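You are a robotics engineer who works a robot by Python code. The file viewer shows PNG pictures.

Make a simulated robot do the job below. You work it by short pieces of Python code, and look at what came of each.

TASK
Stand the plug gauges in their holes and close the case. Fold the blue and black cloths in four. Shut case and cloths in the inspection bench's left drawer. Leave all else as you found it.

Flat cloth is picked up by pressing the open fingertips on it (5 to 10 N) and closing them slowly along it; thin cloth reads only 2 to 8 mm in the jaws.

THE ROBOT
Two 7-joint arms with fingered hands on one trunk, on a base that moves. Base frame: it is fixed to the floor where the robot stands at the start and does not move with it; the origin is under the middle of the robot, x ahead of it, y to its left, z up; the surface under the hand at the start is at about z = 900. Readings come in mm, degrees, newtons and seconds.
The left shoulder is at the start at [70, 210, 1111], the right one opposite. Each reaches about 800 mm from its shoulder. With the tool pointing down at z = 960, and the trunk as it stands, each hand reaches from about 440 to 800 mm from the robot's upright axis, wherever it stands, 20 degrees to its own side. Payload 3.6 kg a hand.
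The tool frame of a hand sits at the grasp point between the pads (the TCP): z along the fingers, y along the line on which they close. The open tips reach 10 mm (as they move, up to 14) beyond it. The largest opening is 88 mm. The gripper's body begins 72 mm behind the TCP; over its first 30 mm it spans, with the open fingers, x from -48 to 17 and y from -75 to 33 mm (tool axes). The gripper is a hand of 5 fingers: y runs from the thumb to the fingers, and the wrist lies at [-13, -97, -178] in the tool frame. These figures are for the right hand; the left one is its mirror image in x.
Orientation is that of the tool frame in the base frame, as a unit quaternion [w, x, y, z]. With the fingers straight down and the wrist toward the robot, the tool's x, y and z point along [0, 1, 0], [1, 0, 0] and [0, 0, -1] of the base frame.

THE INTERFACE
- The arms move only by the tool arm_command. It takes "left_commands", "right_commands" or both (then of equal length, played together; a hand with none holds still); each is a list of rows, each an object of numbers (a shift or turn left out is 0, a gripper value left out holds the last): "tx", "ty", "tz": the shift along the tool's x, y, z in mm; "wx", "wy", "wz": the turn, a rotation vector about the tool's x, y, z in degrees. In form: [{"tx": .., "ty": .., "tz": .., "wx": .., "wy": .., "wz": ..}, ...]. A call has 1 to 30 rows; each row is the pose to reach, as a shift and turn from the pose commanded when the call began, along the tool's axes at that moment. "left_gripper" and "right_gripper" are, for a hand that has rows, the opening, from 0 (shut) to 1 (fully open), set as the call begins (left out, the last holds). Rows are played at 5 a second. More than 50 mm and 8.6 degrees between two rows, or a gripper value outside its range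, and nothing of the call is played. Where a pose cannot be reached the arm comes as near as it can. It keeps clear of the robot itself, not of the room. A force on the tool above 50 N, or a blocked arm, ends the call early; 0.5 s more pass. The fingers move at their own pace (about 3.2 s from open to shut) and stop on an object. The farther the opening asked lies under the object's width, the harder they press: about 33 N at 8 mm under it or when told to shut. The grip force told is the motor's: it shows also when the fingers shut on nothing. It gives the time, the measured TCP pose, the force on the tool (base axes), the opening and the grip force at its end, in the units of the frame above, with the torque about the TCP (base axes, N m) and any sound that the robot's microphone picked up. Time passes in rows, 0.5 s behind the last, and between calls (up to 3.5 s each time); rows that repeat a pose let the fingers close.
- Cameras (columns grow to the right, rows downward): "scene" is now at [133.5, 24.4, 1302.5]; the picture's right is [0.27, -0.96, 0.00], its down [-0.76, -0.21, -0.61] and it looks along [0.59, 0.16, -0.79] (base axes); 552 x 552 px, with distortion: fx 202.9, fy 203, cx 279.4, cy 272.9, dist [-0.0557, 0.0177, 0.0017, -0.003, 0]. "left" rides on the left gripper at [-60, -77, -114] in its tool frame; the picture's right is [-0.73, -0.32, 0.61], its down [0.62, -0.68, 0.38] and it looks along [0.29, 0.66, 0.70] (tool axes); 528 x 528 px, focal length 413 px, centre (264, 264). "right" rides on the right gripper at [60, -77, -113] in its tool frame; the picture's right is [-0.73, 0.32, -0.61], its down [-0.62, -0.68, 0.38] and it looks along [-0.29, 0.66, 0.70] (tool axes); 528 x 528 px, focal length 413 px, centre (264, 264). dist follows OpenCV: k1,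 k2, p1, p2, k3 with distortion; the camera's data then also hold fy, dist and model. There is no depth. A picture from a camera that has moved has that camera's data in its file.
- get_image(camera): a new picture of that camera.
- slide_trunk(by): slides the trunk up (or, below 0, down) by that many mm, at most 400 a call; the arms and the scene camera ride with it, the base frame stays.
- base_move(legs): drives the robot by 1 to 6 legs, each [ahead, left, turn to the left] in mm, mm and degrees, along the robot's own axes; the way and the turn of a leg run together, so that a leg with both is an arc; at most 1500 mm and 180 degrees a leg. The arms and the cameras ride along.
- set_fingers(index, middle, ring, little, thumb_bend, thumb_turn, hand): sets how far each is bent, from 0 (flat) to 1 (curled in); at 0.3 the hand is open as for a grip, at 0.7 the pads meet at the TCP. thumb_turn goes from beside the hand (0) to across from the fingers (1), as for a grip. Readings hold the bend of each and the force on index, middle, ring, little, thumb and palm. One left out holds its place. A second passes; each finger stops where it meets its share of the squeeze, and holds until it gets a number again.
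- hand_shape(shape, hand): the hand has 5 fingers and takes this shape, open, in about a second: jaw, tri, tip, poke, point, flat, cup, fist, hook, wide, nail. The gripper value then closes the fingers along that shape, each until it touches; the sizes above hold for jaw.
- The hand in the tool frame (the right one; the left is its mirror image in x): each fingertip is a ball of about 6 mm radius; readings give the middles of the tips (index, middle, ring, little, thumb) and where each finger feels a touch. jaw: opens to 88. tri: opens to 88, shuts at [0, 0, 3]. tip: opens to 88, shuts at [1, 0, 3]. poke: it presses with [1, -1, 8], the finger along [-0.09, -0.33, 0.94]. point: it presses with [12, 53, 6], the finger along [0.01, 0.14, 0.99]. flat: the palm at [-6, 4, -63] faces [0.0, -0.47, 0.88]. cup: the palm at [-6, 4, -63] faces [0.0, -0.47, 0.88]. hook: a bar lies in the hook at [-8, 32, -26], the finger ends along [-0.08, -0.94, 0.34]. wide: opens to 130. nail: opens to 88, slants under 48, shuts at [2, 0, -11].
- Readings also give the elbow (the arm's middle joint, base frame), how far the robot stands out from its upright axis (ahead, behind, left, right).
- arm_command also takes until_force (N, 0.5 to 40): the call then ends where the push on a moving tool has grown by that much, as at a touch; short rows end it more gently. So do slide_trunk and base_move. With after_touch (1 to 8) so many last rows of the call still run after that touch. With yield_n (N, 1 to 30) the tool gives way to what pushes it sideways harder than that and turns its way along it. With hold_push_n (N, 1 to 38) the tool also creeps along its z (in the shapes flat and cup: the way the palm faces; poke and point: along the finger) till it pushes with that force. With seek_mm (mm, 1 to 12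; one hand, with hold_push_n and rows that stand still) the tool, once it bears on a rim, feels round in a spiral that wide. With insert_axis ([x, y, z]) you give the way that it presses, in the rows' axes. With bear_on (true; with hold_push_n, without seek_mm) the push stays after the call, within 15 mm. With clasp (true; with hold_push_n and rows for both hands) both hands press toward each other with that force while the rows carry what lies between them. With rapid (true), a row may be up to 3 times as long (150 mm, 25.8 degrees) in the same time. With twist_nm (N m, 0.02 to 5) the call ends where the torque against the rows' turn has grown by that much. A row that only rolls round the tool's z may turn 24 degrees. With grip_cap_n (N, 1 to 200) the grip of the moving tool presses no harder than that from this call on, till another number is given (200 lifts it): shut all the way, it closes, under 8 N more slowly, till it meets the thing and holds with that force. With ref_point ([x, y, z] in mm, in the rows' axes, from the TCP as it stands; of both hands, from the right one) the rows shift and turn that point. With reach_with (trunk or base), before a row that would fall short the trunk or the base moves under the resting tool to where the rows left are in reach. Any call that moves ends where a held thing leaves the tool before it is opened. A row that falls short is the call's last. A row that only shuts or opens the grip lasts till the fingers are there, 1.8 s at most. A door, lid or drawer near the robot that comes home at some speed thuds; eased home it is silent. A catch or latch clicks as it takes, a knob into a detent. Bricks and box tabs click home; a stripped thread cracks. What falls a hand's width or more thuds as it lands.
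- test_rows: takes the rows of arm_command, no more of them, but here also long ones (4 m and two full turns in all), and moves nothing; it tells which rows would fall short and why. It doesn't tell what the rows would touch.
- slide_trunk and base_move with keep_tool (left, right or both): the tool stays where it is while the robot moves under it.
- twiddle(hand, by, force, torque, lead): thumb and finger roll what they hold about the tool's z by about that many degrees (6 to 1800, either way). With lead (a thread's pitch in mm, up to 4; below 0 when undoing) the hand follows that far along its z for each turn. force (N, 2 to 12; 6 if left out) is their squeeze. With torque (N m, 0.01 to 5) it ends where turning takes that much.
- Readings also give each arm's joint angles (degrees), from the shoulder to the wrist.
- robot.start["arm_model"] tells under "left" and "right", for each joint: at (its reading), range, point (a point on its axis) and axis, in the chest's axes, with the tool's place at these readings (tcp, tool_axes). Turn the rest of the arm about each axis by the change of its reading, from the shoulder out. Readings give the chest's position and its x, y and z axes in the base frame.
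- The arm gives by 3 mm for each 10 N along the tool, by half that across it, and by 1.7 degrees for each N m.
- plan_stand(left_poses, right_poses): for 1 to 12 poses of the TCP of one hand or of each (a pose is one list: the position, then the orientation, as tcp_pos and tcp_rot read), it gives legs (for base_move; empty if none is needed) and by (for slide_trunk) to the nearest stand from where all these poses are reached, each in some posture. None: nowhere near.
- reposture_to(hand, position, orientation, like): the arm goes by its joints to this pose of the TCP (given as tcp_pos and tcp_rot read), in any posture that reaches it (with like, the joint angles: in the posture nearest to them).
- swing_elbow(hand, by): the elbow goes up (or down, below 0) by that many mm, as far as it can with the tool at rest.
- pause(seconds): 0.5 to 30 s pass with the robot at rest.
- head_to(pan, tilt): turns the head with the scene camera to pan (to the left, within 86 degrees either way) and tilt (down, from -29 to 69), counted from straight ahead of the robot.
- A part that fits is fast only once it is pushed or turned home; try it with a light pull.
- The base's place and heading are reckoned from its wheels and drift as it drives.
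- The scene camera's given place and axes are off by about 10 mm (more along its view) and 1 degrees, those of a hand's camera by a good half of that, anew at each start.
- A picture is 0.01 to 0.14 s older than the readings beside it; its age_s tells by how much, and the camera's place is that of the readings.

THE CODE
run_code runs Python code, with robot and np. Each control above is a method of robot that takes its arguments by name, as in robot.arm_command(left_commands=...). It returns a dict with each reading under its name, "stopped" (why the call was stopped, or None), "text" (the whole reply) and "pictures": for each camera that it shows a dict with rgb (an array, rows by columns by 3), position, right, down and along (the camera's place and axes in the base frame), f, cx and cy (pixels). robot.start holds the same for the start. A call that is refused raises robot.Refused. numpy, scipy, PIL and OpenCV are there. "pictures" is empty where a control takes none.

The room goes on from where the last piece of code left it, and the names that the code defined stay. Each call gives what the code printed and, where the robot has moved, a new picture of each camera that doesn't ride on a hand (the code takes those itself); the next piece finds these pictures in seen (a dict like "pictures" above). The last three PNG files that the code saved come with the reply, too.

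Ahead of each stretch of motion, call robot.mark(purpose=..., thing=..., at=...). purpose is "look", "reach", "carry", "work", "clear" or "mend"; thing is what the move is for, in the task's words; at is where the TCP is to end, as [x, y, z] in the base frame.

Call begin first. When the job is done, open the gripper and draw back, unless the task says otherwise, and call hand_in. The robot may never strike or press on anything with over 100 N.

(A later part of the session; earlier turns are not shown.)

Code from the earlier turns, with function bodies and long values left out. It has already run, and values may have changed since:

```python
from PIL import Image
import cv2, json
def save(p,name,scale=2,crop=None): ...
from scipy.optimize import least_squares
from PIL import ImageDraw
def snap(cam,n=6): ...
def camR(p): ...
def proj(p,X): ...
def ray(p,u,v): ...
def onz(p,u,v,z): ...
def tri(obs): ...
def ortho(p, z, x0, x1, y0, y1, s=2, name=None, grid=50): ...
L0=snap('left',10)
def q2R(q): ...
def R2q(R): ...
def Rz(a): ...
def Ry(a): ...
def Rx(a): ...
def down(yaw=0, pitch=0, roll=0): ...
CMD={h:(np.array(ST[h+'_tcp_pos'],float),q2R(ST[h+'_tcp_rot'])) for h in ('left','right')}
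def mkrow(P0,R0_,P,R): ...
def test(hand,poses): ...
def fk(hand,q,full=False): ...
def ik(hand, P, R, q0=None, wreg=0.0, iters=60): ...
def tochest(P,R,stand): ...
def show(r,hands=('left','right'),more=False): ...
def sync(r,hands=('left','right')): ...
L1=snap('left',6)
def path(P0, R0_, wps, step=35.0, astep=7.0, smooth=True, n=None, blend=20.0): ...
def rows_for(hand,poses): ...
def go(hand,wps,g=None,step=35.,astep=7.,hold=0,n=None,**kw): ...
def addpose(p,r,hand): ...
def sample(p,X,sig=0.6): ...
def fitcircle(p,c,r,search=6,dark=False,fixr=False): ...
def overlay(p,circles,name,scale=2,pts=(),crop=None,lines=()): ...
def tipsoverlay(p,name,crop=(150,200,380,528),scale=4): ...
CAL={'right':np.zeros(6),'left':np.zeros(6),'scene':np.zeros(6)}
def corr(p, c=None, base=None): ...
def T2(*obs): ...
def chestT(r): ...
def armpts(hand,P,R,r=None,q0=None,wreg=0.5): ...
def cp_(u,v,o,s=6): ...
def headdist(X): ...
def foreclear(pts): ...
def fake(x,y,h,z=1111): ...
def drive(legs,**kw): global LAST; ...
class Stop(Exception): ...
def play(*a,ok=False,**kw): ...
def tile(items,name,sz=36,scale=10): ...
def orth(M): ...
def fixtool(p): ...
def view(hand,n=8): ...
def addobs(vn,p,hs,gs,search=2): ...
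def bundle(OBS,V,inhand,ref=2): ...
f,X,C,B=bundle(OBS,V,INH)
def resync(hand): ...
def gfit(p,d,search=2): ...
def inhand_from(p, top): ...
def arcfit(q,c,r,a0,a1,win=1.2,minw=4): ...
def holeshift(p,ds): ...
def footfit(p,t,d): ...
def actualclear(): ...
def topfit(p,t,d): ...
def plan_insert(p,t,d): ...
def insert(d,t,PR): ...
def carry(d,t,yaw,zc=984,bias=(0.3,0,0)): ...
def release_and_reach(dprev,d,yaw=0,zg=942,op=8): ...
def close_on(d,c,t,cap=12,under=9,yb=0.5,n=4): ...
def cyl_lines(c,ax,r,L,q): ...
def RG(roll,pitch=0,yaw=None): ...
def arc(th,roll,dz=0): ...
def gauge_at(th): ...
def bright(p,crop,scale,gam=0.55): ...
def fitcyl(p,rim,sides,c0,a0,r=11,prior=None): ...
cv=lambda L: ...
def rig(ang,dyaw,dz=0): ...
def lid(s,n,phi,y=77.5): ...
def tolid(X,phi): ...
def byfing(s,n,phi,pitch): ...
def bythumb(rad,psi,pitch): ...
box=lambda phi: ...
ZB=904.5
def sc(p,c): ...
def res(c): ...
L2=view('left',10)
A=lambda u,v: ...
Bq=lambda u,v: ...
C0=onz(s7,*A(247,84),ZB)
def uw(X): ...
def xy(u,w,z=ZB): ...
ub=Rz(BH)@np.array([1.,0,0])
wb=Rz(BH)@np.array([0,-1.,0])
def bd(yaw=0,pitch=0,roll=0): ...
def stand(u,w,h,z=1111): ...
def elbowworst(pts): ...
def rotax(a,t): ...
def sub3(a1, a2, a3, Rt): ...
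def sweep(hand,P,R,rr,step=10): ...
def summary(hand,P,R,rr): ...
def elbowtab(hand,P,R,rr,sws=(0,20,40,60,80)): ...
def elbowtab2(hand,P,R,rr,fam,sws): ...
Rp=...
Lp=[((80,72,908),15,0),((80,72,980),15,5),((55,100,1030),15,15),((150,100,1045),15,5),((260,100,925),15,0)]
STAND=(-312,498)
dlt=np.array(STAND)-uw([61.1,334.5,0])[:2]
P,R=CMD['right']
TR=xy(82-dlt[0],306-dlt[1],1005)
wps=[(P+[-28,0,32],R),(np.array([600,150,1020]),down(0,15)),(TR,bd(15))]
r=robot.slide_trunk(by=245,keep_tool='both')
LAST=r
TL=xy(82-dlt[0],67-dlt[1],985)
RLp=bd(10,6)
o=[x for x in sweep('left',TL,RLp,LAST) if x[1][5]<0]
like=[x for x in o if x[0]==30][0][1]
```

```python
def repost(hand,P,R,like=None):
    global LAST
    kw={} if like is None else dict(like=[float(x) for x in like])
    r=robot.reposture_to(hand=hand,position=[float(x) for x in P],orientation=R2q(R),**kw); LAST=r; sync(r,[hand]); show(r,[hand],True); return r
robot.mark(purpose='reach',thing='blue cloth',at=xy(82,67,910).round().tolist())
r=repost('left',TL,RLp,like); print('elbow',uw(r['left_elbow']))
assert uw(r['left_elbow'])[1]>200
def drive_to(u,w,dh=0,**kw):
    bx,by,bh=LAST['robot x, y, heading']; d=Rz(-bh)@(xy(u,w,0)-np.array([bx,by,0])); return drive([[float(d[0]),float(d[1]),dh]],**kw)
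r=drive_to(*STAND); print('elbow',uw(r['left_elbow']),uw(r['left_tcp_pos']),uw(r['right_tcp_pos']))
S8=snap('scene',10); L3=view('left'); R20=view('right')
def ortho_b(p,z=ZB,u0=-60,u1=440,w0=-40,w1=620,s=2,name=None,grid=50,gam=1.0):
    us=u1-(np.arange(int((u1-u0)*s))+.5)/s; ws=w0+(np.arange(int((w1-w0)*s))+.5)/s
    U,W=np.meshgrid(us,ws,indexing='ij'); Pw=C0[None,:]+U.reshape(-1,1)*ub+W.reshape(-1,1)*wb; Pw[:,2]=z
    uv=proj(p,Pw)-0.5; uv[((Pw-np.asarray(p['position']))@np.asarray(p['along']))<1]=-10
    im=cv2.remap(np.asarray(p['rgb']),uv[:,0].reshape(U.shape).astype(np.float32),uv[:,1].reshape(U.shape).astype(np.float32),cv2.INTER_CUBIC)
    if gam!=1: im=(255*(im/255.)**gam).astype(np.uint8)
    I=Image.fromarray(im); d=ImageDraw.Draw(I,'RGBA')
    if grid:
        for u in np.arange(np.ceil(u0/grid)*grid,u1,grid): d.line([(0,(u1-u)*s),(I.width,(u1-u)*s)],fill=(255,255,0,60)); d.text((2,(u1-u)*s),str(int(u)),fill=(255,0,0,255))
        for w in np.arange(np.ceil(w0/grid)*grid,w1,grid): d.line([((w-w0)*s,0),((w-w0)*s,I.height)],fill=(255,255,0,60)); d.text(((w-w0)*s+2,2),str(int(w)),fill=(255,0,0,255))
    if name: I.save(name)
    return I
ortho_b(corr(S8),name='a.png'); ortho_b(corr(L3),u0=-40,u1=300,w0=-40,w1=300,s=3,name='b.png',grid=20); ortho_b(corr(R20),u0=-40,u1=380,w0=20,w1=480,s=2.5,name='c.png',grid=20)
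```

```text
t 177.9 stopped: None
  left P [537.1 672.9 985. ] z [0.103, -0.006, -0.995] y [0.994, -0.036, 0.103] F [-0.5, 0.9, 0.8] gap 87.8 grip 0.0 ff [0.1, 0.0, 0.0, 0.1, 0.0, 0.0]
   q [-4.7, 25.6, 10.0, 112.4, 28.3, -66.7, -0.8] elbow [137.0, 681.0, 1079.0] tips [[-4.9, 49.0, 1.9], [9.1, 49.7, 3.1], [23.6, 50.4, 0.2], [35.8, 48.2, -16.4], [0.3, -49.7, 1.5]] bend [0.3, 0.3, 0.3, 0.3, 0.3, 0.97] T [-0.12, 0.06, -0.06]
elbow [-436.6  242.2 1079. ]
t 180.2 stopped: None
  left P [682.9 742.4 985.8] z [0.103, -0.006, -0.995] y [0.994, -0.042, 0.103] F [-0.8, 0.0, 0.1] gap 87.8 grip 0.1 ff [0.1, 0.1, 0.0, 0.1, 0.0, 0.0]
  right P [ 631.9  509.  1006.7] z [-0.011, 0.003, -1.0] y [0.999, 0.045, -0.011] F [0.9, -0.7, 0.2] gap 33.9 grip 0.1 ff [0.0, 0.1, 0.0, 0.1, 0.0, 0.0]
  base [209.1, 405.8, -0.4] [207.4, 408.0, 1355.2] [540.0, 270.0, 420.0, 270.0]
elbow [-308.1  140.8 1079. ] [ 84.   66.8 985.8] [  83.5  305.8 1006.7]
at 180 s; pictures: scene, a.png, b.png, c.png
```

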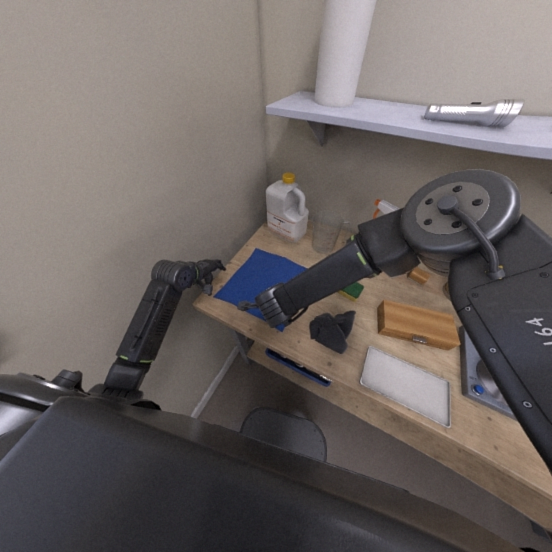

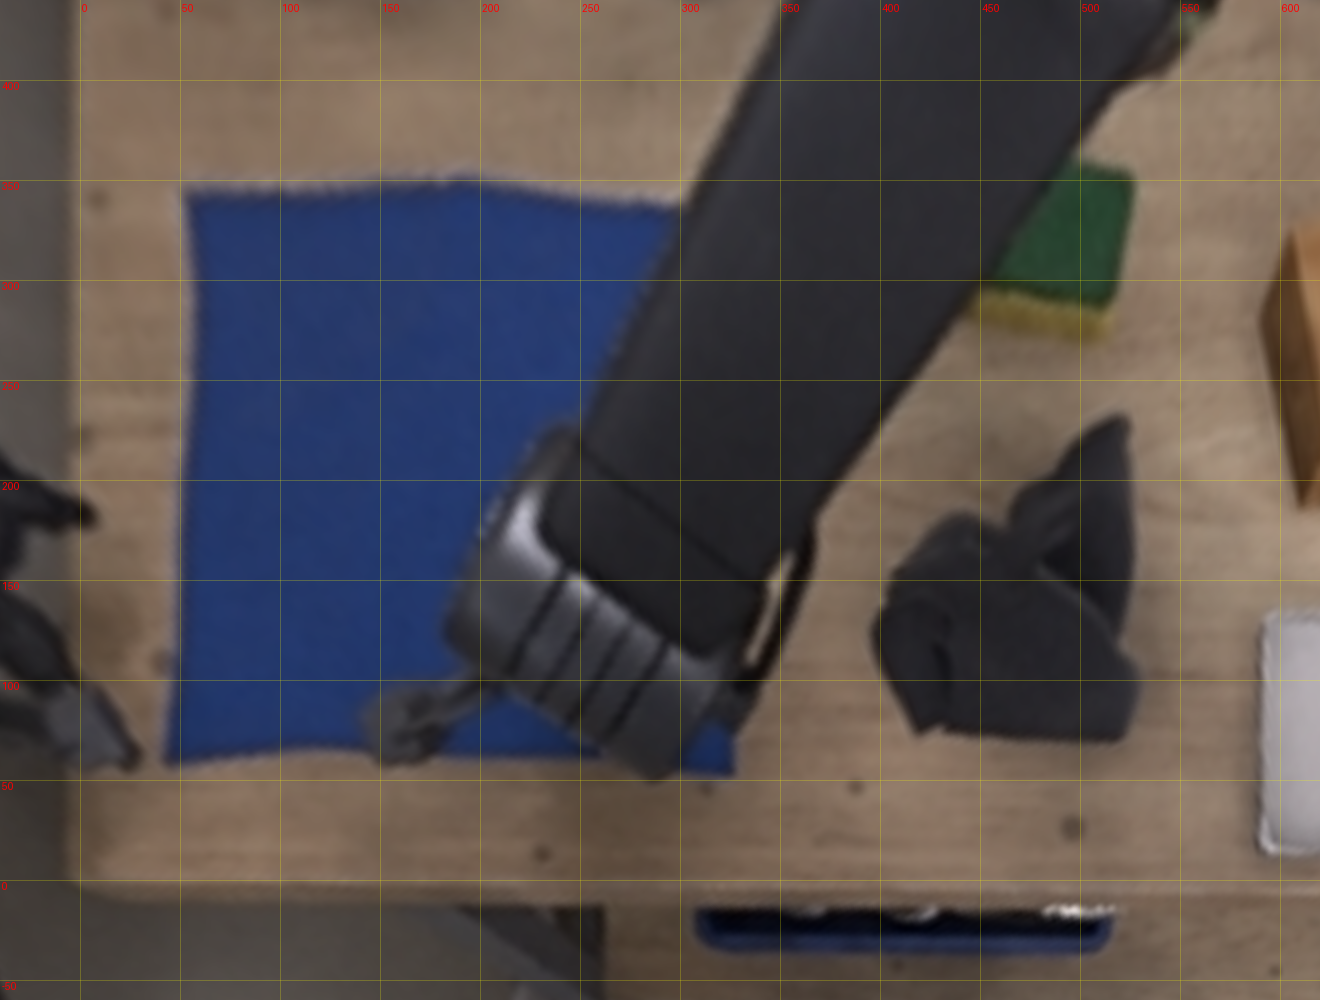

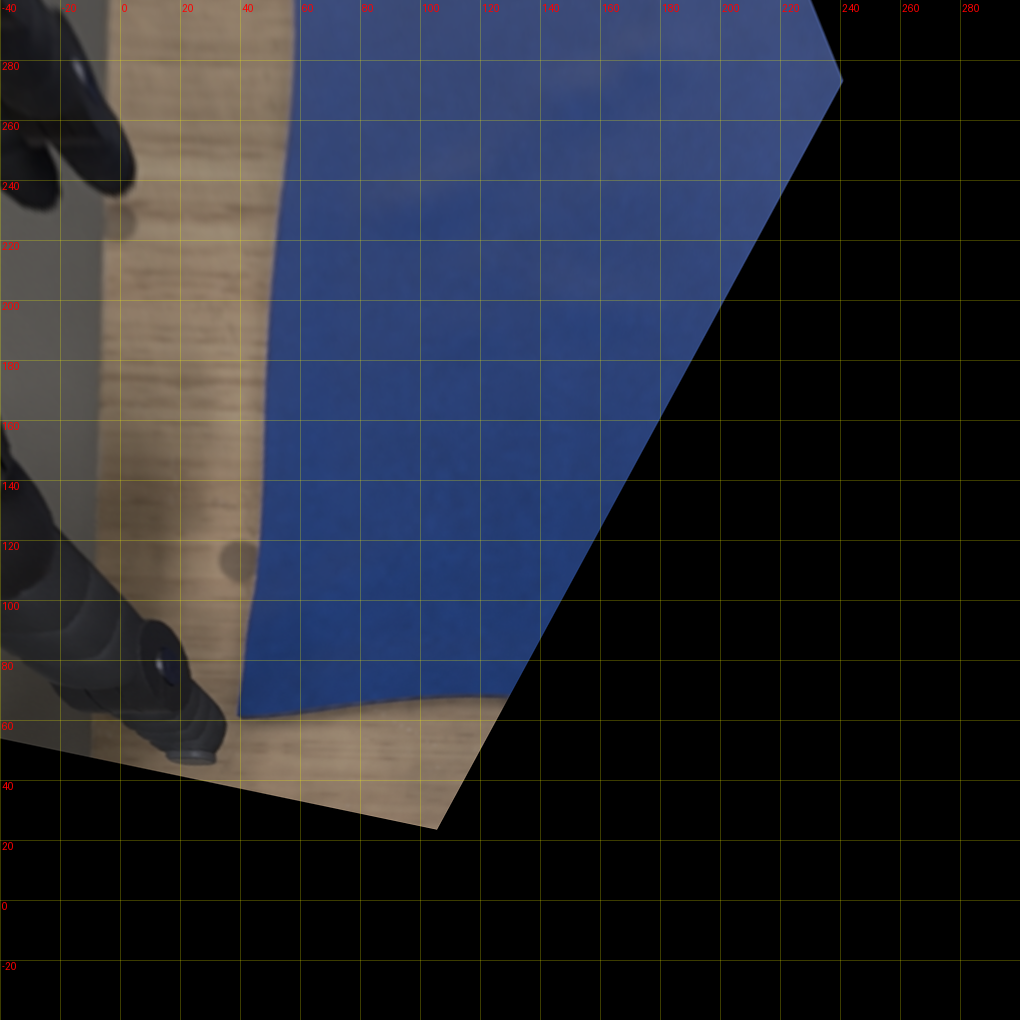

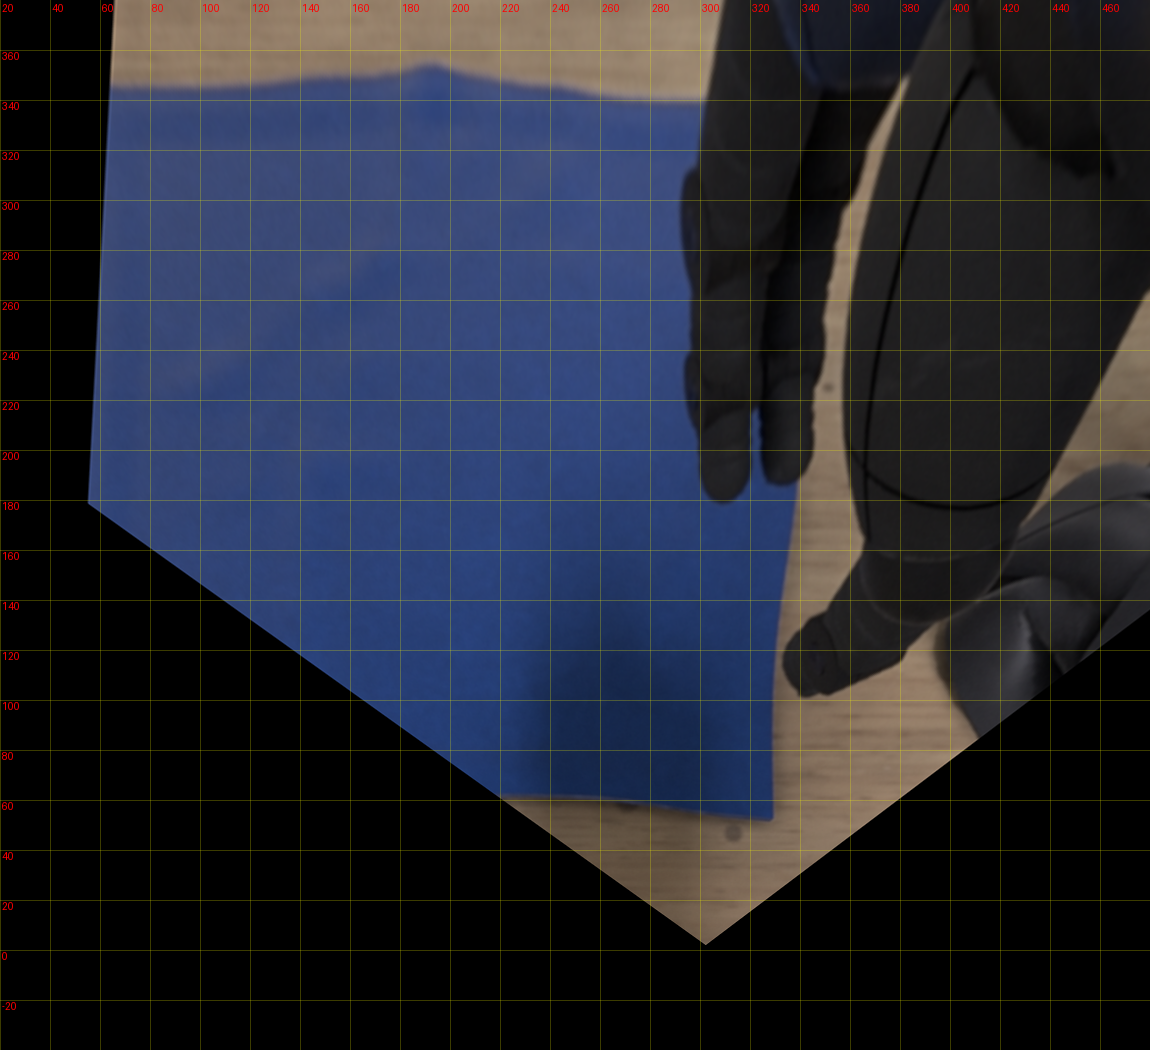

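```python
r20=corr(R20); s8=corr(S8)
def fromortho(p,u,w,z=ZB): return proj(p,xy(u,w,z))[0]
l3=corr(L3)
LO=[(L0,0,'k496',(794,478)),(L0,0,'k388',(568,553)),(L0,0,'k313',(450,620)),(L0,0,'NR',(467,598)),(L0,0,'FR',(433,244)),(L0,0,'case',(906,93)),
    (L1,1,'k388',(1000,376)),(L1,1,'k313',(809,476)),(L1,1,'NR',(835,448)),(L1,1,'FR',(674,74)),(L1,1,'FL',(339,331)),(L1,1,'k231',(654,628)),
    (L2,2,'NL',(551,524)),(L2,2,'FL',(493,177)),(L2,2,'k231',(983,391)),(L2,2,'k40',(533,449)),
    (L3,3,'NL',tuple(2*fromortho(l3,61,39.3))),(L3,3,'k40',tuple(2*fromortho(l3,113,39.5)))]
PRI={'k496':(27,496,2),'k388':(46.5,388,2),'k313':(47,313.3,1),'NR':(51.5,328.5,1),'FR':(338,337.5,2.5),'case':(*uw([669.7,187.9,0])[:2],1),'FL':(345,53.5,2.5),'k231':(13,231,2),'NL':(57.5,43.5,2),'k40':(110,41,3)}
nm=list(PRI)
def res(x):
    out=[]
    for p_,g_,n_,uv in LO:
        i=nm.index(n_); Xk=xy(x[9+2*i],x[10+2*i],ZB+(1.5 if n_[0] in 'NF' else 0))
        b_=B[g_] if g_ in B else (None if g_==2 else [x[6],x[7],0])
        out+=list((proj(corr(p_,x[:6],b_),Xk)[0]-np.array(uv)/2)/0.7)
    for i,n_ in enumerate(nm): out+=list((x[9+2*i:11+2*i]-PRI[n_][:2])/PRI[n_][2])
    return np.r_[out,x[:3]/0.6,x[3:6]/np.array([4,4,7]),x[6:9]/1.5]
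fl=least_squares(res,np.r_[np.zeros(9),np.array([PRI[k][:2] for k in nm]).ravel()],loss='soft_l1')
print(fl.x[:9].round(2).tolist(),round(fl.cost,1),np.sqrt(np.diag(np.linalg.inv(fl.jac.T@fl.jac)))[:6].round(2).tolist()); print(dict(zip(nm,fl.x[9:].reshape(-1,2).round(1).tolist())))
CAL['left']=fl.x[:6].copy()
print('NL by left cam now',uw(onz(corr(L3),*fromortho(l3,61,39.3),ZB+1.5)))
tile([(L3,0),(L3,1),(L3,2),(L3,4)],'a.png')
```

```text
[0.6, -0.39, 1.08, -1.41, 0.43, -1.16, -0.79, -1.62, 0.0] 8.5 [0.21, 0.24, 0.14, 1.82, 1.7, 0.92]
{'k496': [27.8, 497.6], 'k388': [47.9, 388.8], 'k313': [46.5, 313.7], 'NR': [51.8, 327.6], 'FR': [339.0, 336.9], 'case': [187.8, 611.2], 'FL': [345.1, 53.7], 'k231': [13.8, 231.8], 'NL': [56.9, 43.6], 'k40': [109.0, 42.1]}
NL by left cam now [ 57.3  41.7 906. ]
0 [-4.9 49.   1.9] 242.4 242.1
1 [ 9.1 49.7  3.1] 221.1 261.6
2 [23.6 50.4  0.2] 194.0 277.4
4 [  0.3 -49.7   1.5] 325.1 481.3
at 180 s; pictures: a.png
```

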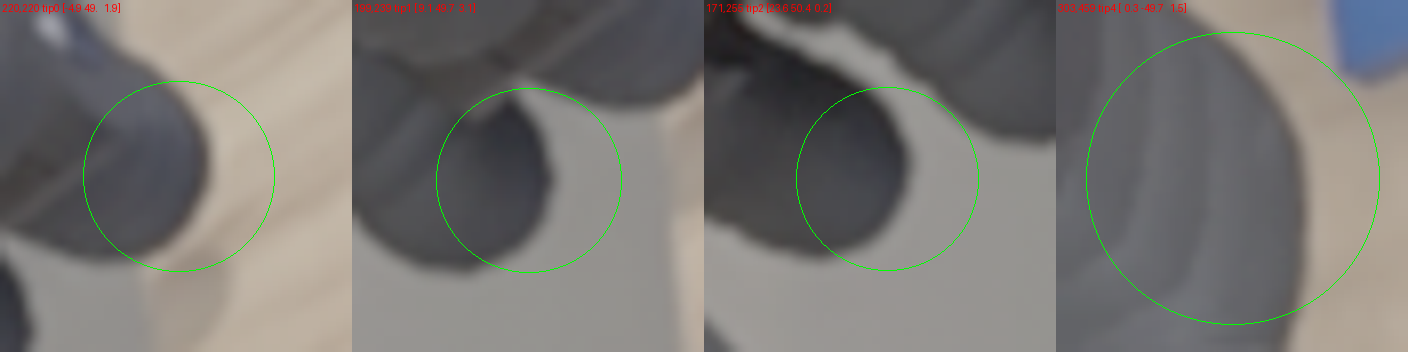

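```python
LT=[(0,(234.0,241.5)),(1,(212,261)),(2,(185,276))]
def res2(x):
    out=list(res(x))
    for i,uv in LT: out+=list((proj(corr(L3,x[:6]),L3['P']+L3['R']@L3['tips'][i])[0]-uv)/1.5)
    return np.array(out)
fl=least_squares(res2,fl.x,loss='soft_l1'); print(fl.x[:9].round(2).tolist(),round(fl.cost,1),fl.fun[-6:]); CAL['left']=fl.x[:6].copy()
print('NL by left cam now',uw(onz(corr(L3),*fromortho(l3,61,39.3),ZB+1.5)))
def both(lw,rw,lg=None,rg=None,step=35.,astep=7.,hold=0,**kw):
    n=max(len(path(*CMD['left'],lw,step,astep)),len(path(*CMD['right'],rw,step,astep)))
    pl=path(*CMD['left'],lw,step,astep,n=n); pr=path(*CMD['right'],rw,step,astep,n=n)
    r=play(left=pl+[pl[-1]]*hold,right=pr+[pr[-1]]*hold,lg=lg,rg=rg,**kw); print('  elbows',uw(r['left_elbow']),uw(r['right_elbow'])); return r
```

```text
[0.52, 0.17, 1.23, 3.69, 0.79, -0.51, -0.11, 0.5, -0.0] 14.8 [0.5 0.  1.1 0.  1.1 0.5]
NL by left cam now [ 56.8  45.5 906. ]
at 180 s; pictures: none, as the robot has not moved
```

```python
resync('left'); resync('right')
PL=xy(89,72,919); PRt=xy(83,304,919)
robot.mark(purpose='reach',thing='blue cloth',at=PL.round().tolist())
r=both([(PL+[0,0,14],bd(10)),(PL,bd(10))],[(PRt+[0,0,18],bd(15)),(PRt,bd(15))],lg=34/88,step=12)
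r=play(left=[CMD['left']]*5,right=[CMD['right']]*5,hold_push_n=7,more=True,ok=True)
pl=view('left'); pr=view('right'); save(pl,'a.png'); save(pr,'b.png')
```

```text
t 182.5 stopped: None
  left P [687.5 736.2 918.6] z [0.001, -0.001, -1.0] y [0.999, -0.042, 0.001] F [-0.2, 0.3, 0.2] gap 32.8 grip 0.0 ff [0.1, 0.1, 0.1, 0.0, 0.0, 0.0]
  right P [632.5 510.9 918.9] z [-0.001, 0.001, -1.0] y [0.999, 0.045, -0.001] F [0.3, -0.9, 0.6] gap 33.9 grip 0.1 ff [0.0, 0.1, 0.0, 0.0, 0.1, 0.0]
  extra {"left joints allow a turn about the tool's z of": [140.0, -70.0], "right joints allow a turn about the tool's z of": [40.0, -90.0]}
  elbows [-292.7  150.7 1074. ] [  69.1  560.5 1278. ]
t 184.2 stopped: None
  left P [687.3 736.4 912.2] z [0.004, -0.002, -1.0] y [0.999, -0.042, 0.004] F [0.3, 0.2, 5.9] gap 34.6 grip 0.1 ff [0.0, 0.1, 0.0, 0.0, 0.1, 0.0]
   q [-1.9, 23.2, 4.9, 99.3, 25.4, -61.3, -3.1] elbow [297.0, 739.0, 1074.0] tips [[-4.7, 23.4, 2.9], [9.1, 22.1, 3.4], [23.3, 22.6, 0.0], [36.1, 25.3, -10.2], [0.0, -24.0, 2.3]] bend [0.55, 0.55, 0.55, 0.54, 0.55, 1.0] T [-0.06, -0.02, 0.0]
  right P [632.4 511.1 911.6] z [0.001, 0.004, -1.0] y [0.999, 0.045, 0.002] F [0.3, -1.5, 7.5] gap 34.8 grip 0.1 ff [0.0, 0.0, 0.0, 0.1, 0.0, 0.1]
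   q [77.3, -9.3, -129.6, 86.2, -143.0, 67.0, -57.5] elbow [562.0, 266.0, 1272.0] tips [[6.9, 21.7, 3.8], [-7.4, 22.8, 3.4], [-20.9, -7.0, -45.5], [-30.9, -7.4, -52.1], [-0.3, -23.2, 2.5]] bend [0.55, 0.55, 0.95, 0.96, 0.54, 1.0] T [0.06, 0.01, 0.06]
  extra {'left_mean force': [0.06, 0.19, 3.35], 'right_mean force': [0.37, -0.92, 3.11], "left joints allow a turn about the tool's z of": [120.0, -70.0], "right joints allow a turn about the tool's z of": [40.0, -90.0]}
at 184 s; pictures: scene, a.png, b.png
```

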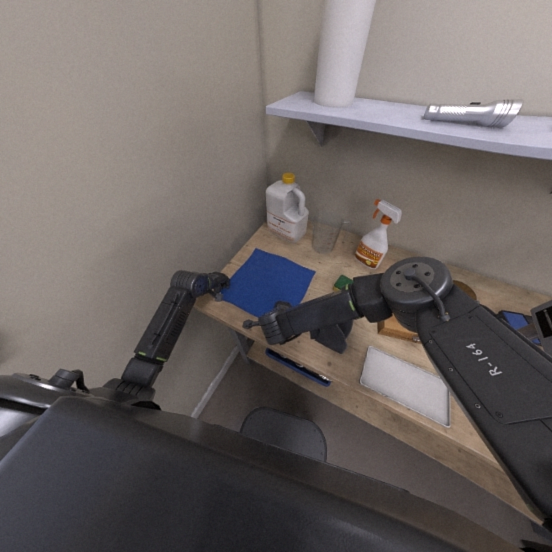

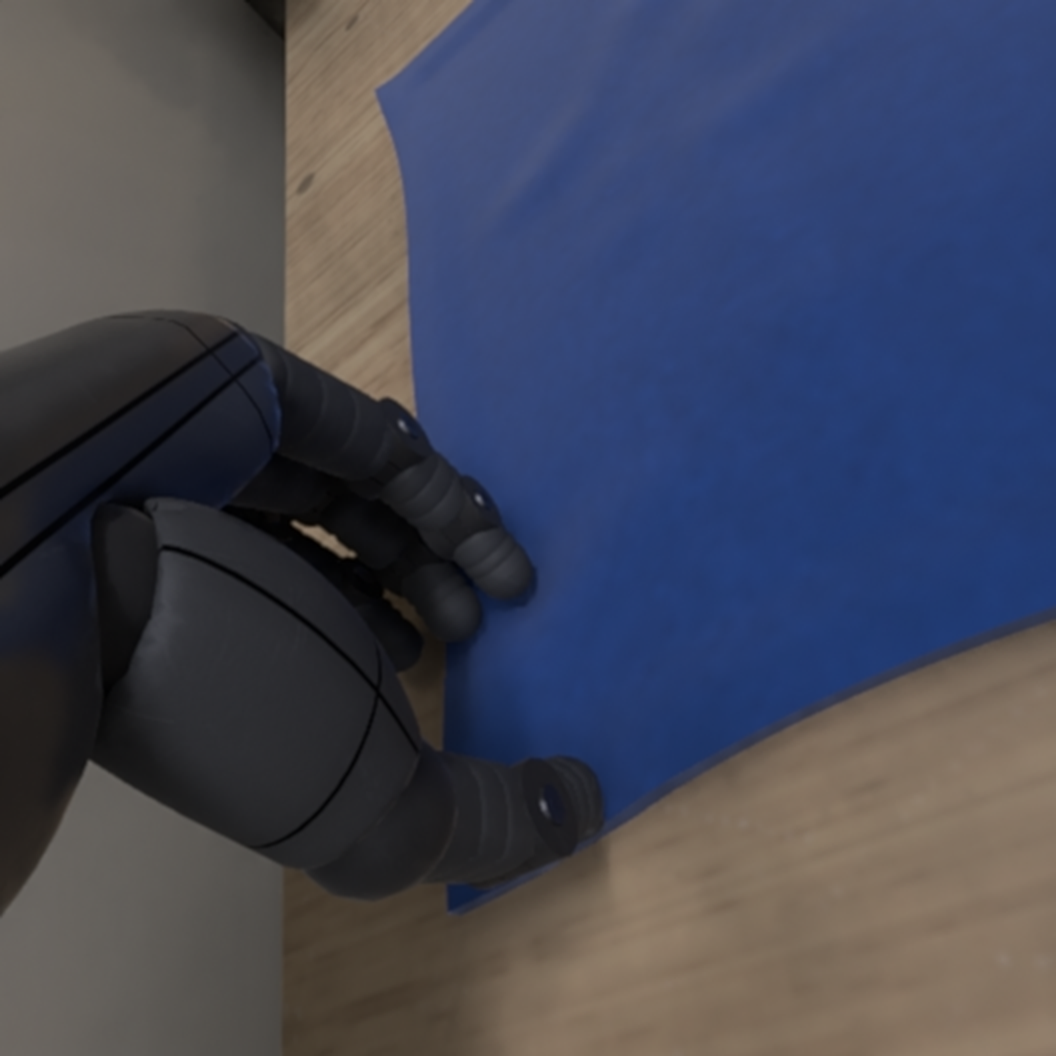

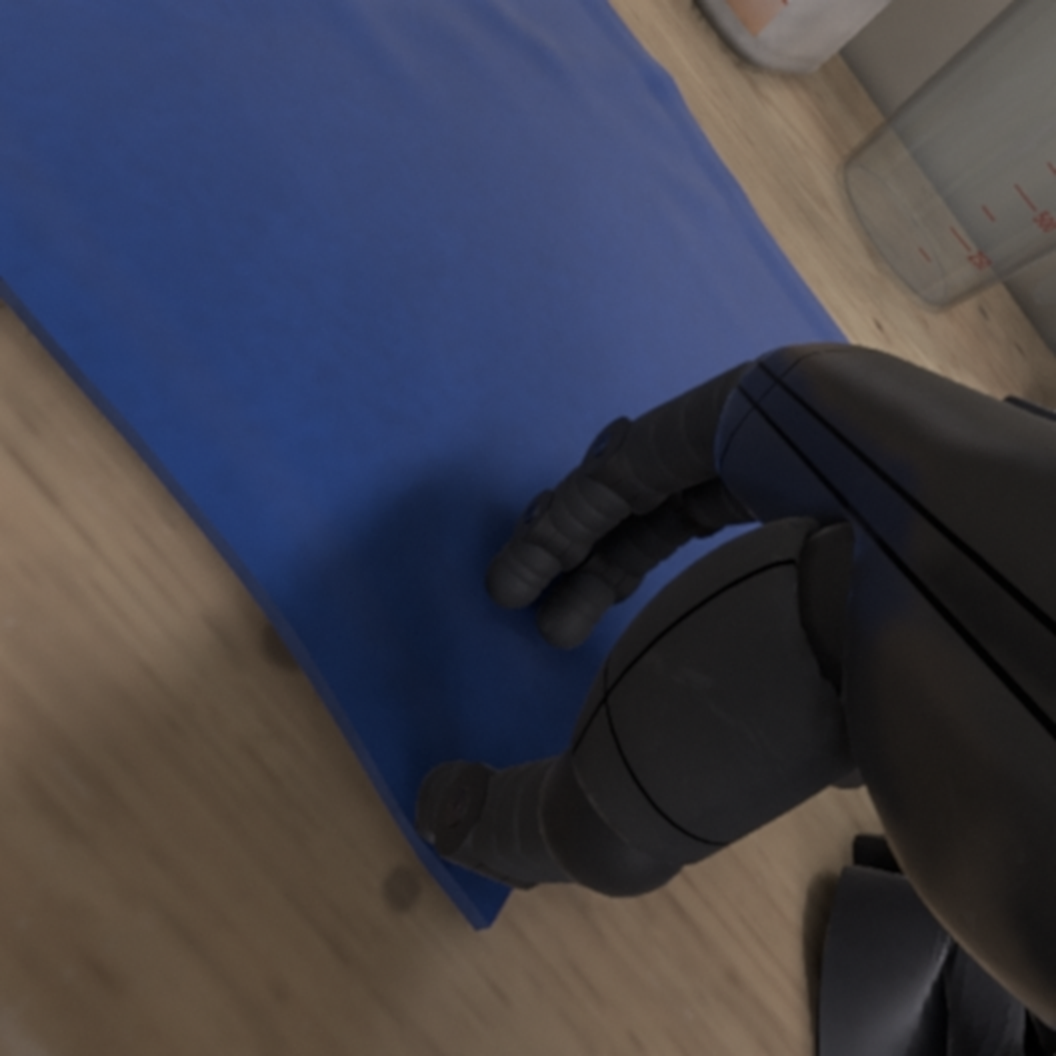

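```python
r=play(left=[CMD['left']]*9,right=[CMD['right']]*9,lg=0,rg=0,hold_push_n=7,grip_cap_n=25,more=True,ok=True)
pl=view('left'); pr=view('right'); save(pl,'a.png'); save(pr,'b.png')
S=snap('scene',8); ortho_b(corr(S),name='c.png',w1=450)
```

```text
t 188.0 stopped: None
  left P [686.7 735.8 913.1] z [0.001, -0.001, -1.0] y [0.999, -0.04, 0.001] F [-1.6, -0.4, 6.9] gap 0.0 grip 25.0 ff [0.1, 0.0, 0.0, 0.0, 0.1, 0.0]
   q [-1.9, 23.2, 4.8, 99.4, 25.4, -61.6, -2.9] elbow [298.0, 739.0, 1074.0] tips [[-5.0, 4.0, 3.8], [5.6, 5.0, 4.1], [23.6, -1.0, 1.1], [34.6, -0.2, -9.6], [0.0, -7.7, 4.6]] bend [0.68, 0.7, 0.72, 0.72, 0.7, 1.0] T [-0.07, 0.11, 0.0]
  right P [631.9 511.6 912.7] z [-0.0, 0.003, -1.0] y [0.999, 0.045, 0.0] F [0.2, 0.5, 7.2] gap 0.0 grip 24.6 ff [0.0, 0.1, 0.0, 0.0, 0.0, 0.1]
   q [77.4, -9.3, -129.5, 86.2, -142.7, 66.9, -57.7] elbow [562.0, 265.0, 1271.9] tips [[7.8, 0.8, 2.9], [-7.7, 2.7, 3.9], [-20.7, -4.8, -54.8], [-31.1, -4.4, -58.4], [-0.1, -10.7, 2.0]] bend [0.7, 0.7, 1.0, 1.0, 0.68, 1.0] T [-0.04, 0.15, -0.02]
  extra {'left_mean force': [-1.45, -0.51, 7.01], 'right_mean force': [0.31, 0.61, 7.01], "left joints allow a turn about the tool's z of": [120.0, -70.0], "right joints allow a turn about the tool's z of": [40.0, -90.0]}
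at 188 s; pictures: scene, a.png, b.png, c.png
```

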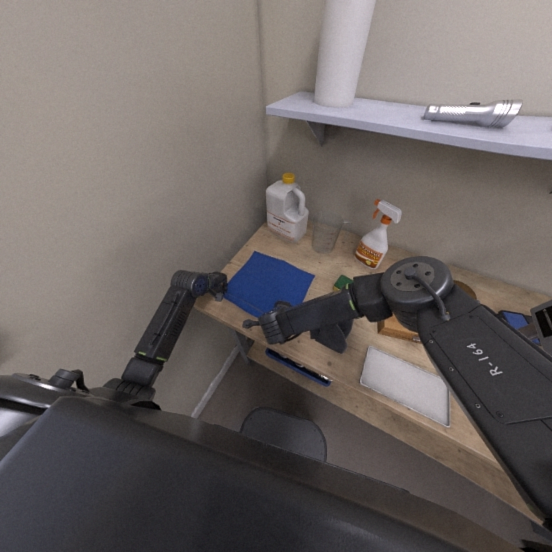

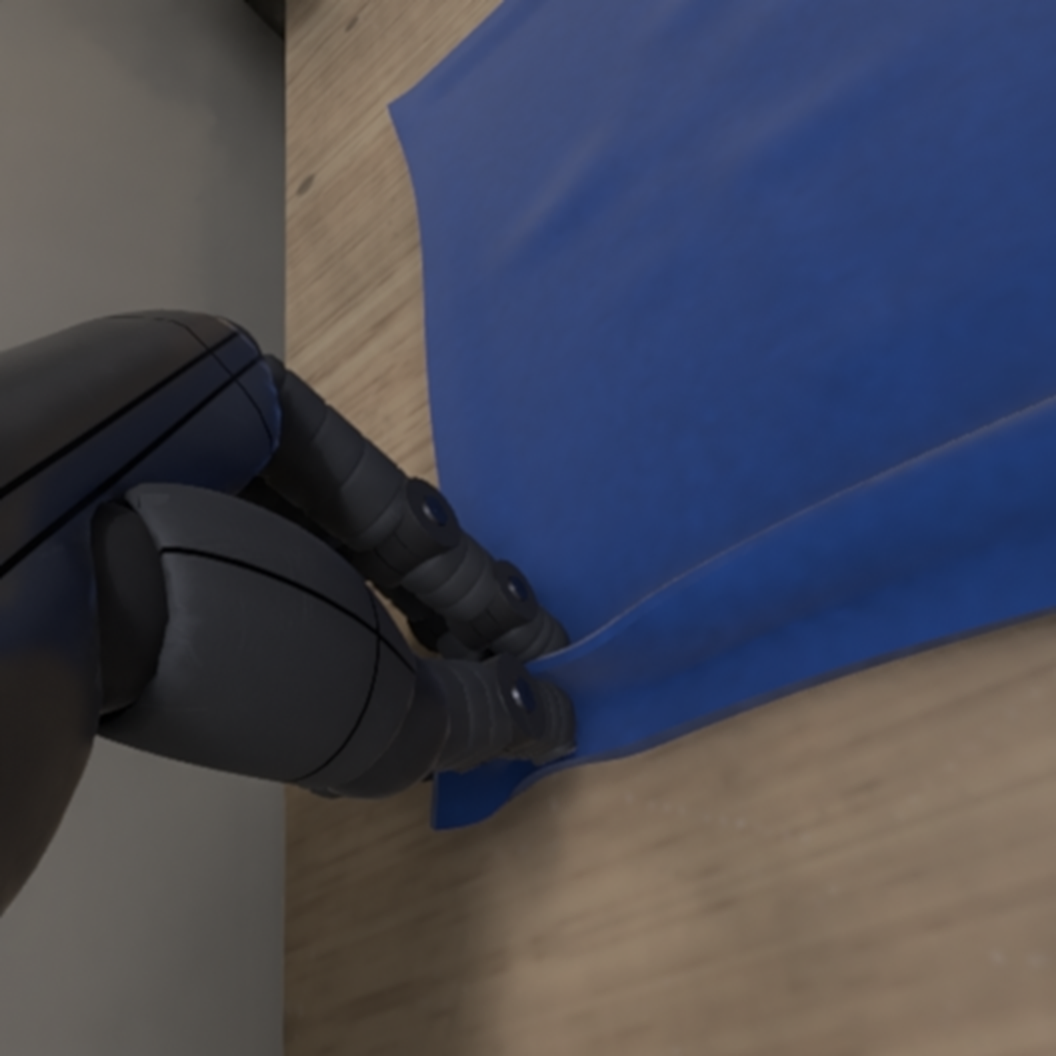

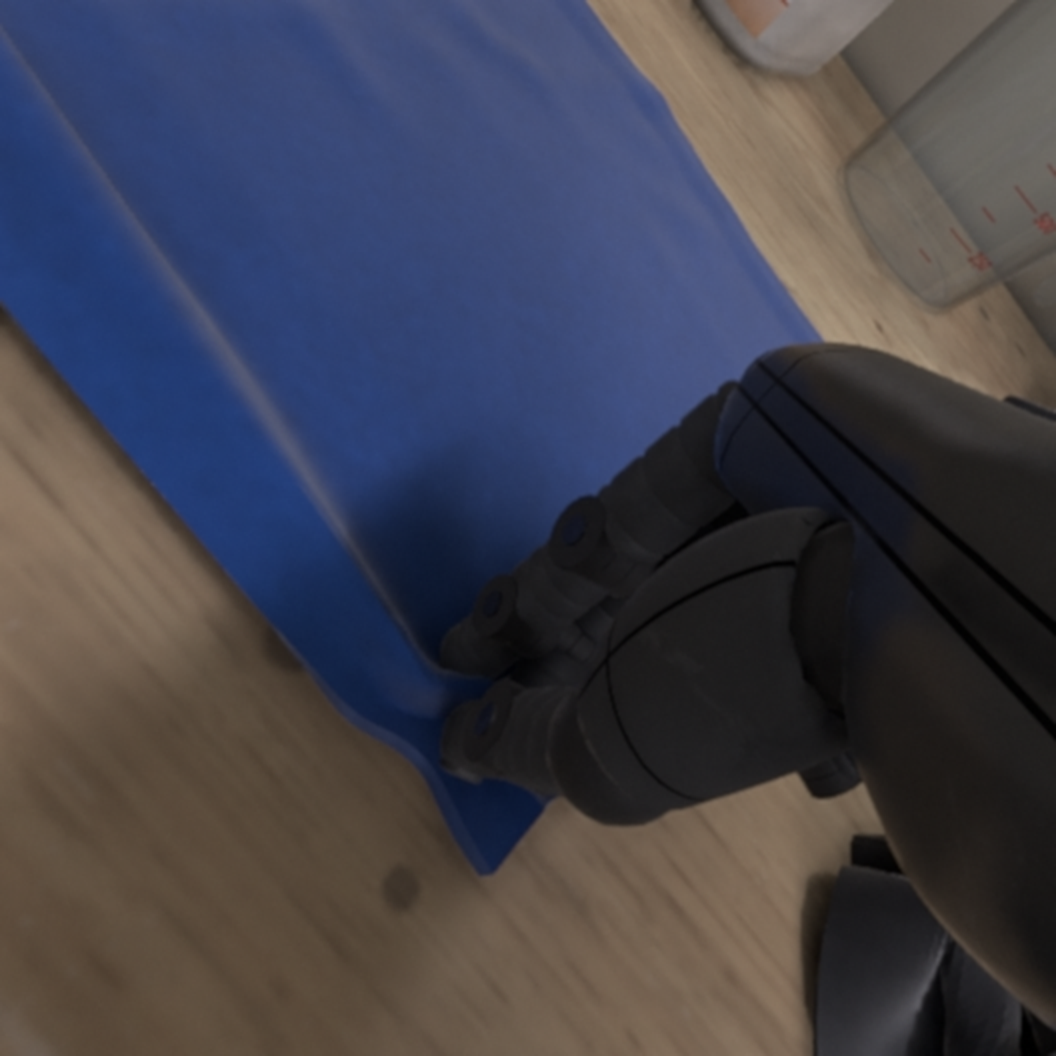

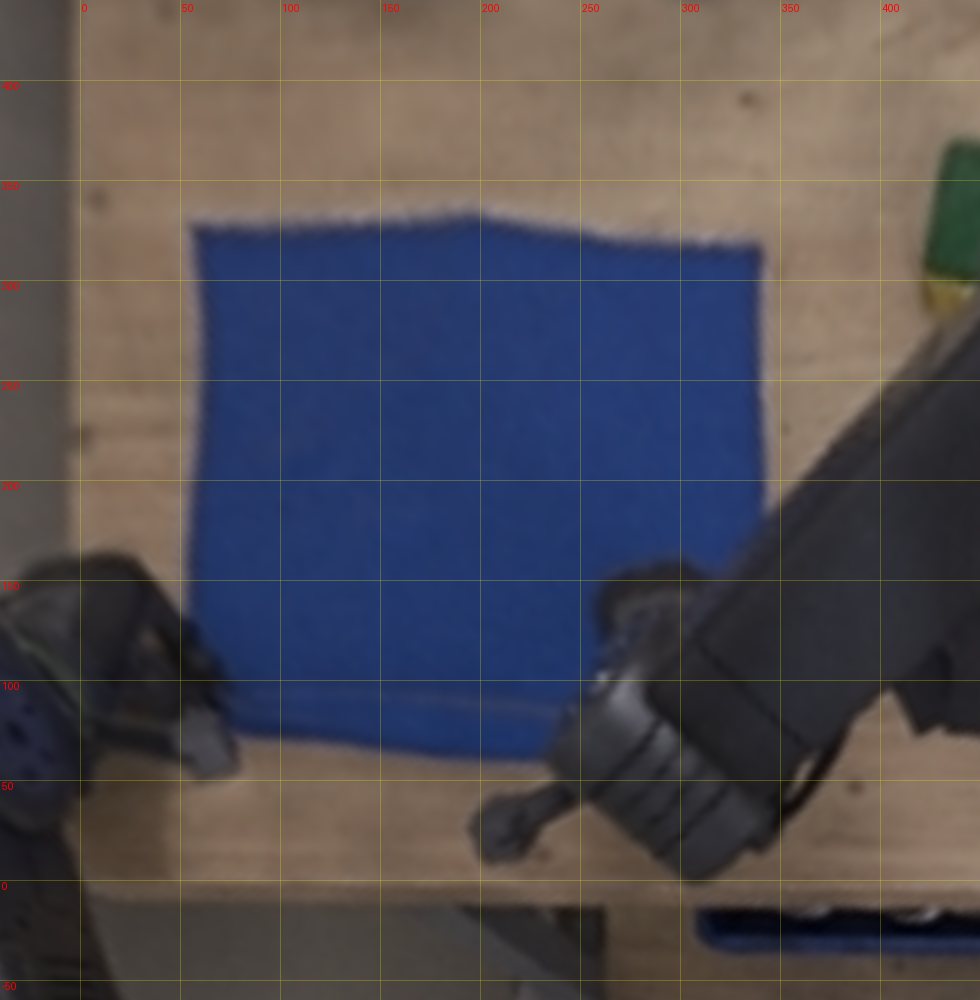

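```python
robot.mark(purpose='work',thing='blue cloth',at=xy(280,80,928).round().tolist())
def fp(u,w,h,yaw,pitch=0): return xy(u,w,913+h),bd(yaw,pitch)
lw=[fp(92,72,14,10),fp(104,73,40,10,3),fp(137,75,70,8,4),fp(185,78,86,6,3),fp(225,80,72,4)]
rw=[fp(86,304,14,15),fp(98,305,40,14),fp(130,307,70,11),fp(177,310,86,7),fp(216,312,72,3)]
r=both(lw,rw,step=16,more=True)
pl=view('left'); pr=view('right'); save(pl,'a.png'); save(pr,'b.png')
S=snap('scene',8); ortho_b(corr(S),name='c.png',w1=450)
```

```text
t 191.2 stopped: None
  left P [817.8 700.2 982.1] z [-0.004, -0.001, -1.0] y [0.99, -0.14, -0.004] F [-0.7, -0.6, -0.1] gap 0.0 grip 25.0 ff [0.1, 0.0, 0.1, 0.0, 0.1, 0.0]
   q [26.7, 21.1, -5.4, 79.7, 26.1, -68.5, -6.5] elbow [433.0, 723.0, 1112.0] tips [[-5.0, 4.0, 3.8], [5.6, 5.0, 4.1], [23.6, -1.0, 1.1], [34.6, -0.2, -9.6], [0.0, -7.7, 4.6]] bend [0.68, 0.69, 0.72, 0.72, 0.7, 1.0] T [-0.09, -0.02, 0.02]
  right P [760.8 475.3 982.9] z [-0.0, -0.003, -1.0] y [0.988, -0.157, 0.0] F [-0.1, 0.5, -0.1] gap 0.0 grip 25.0 ff [0.1, 0.0, 0.0, 0.0, 0.0, 0.0]
   q [79.7, -1.5, -114.0, 73.1, -134.2, 67.8, -76.8] elbow [573.0, 228.0, 1289.0] tips [[7.8, 0.8, 2.9], [-7.7, 2.7, 3.9], [-20.7, -4.8, -54.8], [-31.1, -4.4, -58.4], [-0.1, -10.7, 2.0]] bend [0.7, 0.7, 1.0, 1.0, 0.69, 1.0] T [0.09, -0.03, 0.02]
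  extra {"left joints allow a turn about the tool's z of": [70.0, -70.0], "right joints allow a turn about the tool's z of": [40.0, -60.0]}
  elbows [-156.1  138.6 1112. ] [  85.3  592.9 1289. ]
at 191 s; pictures: scene, a.png, b.png, c.png
```

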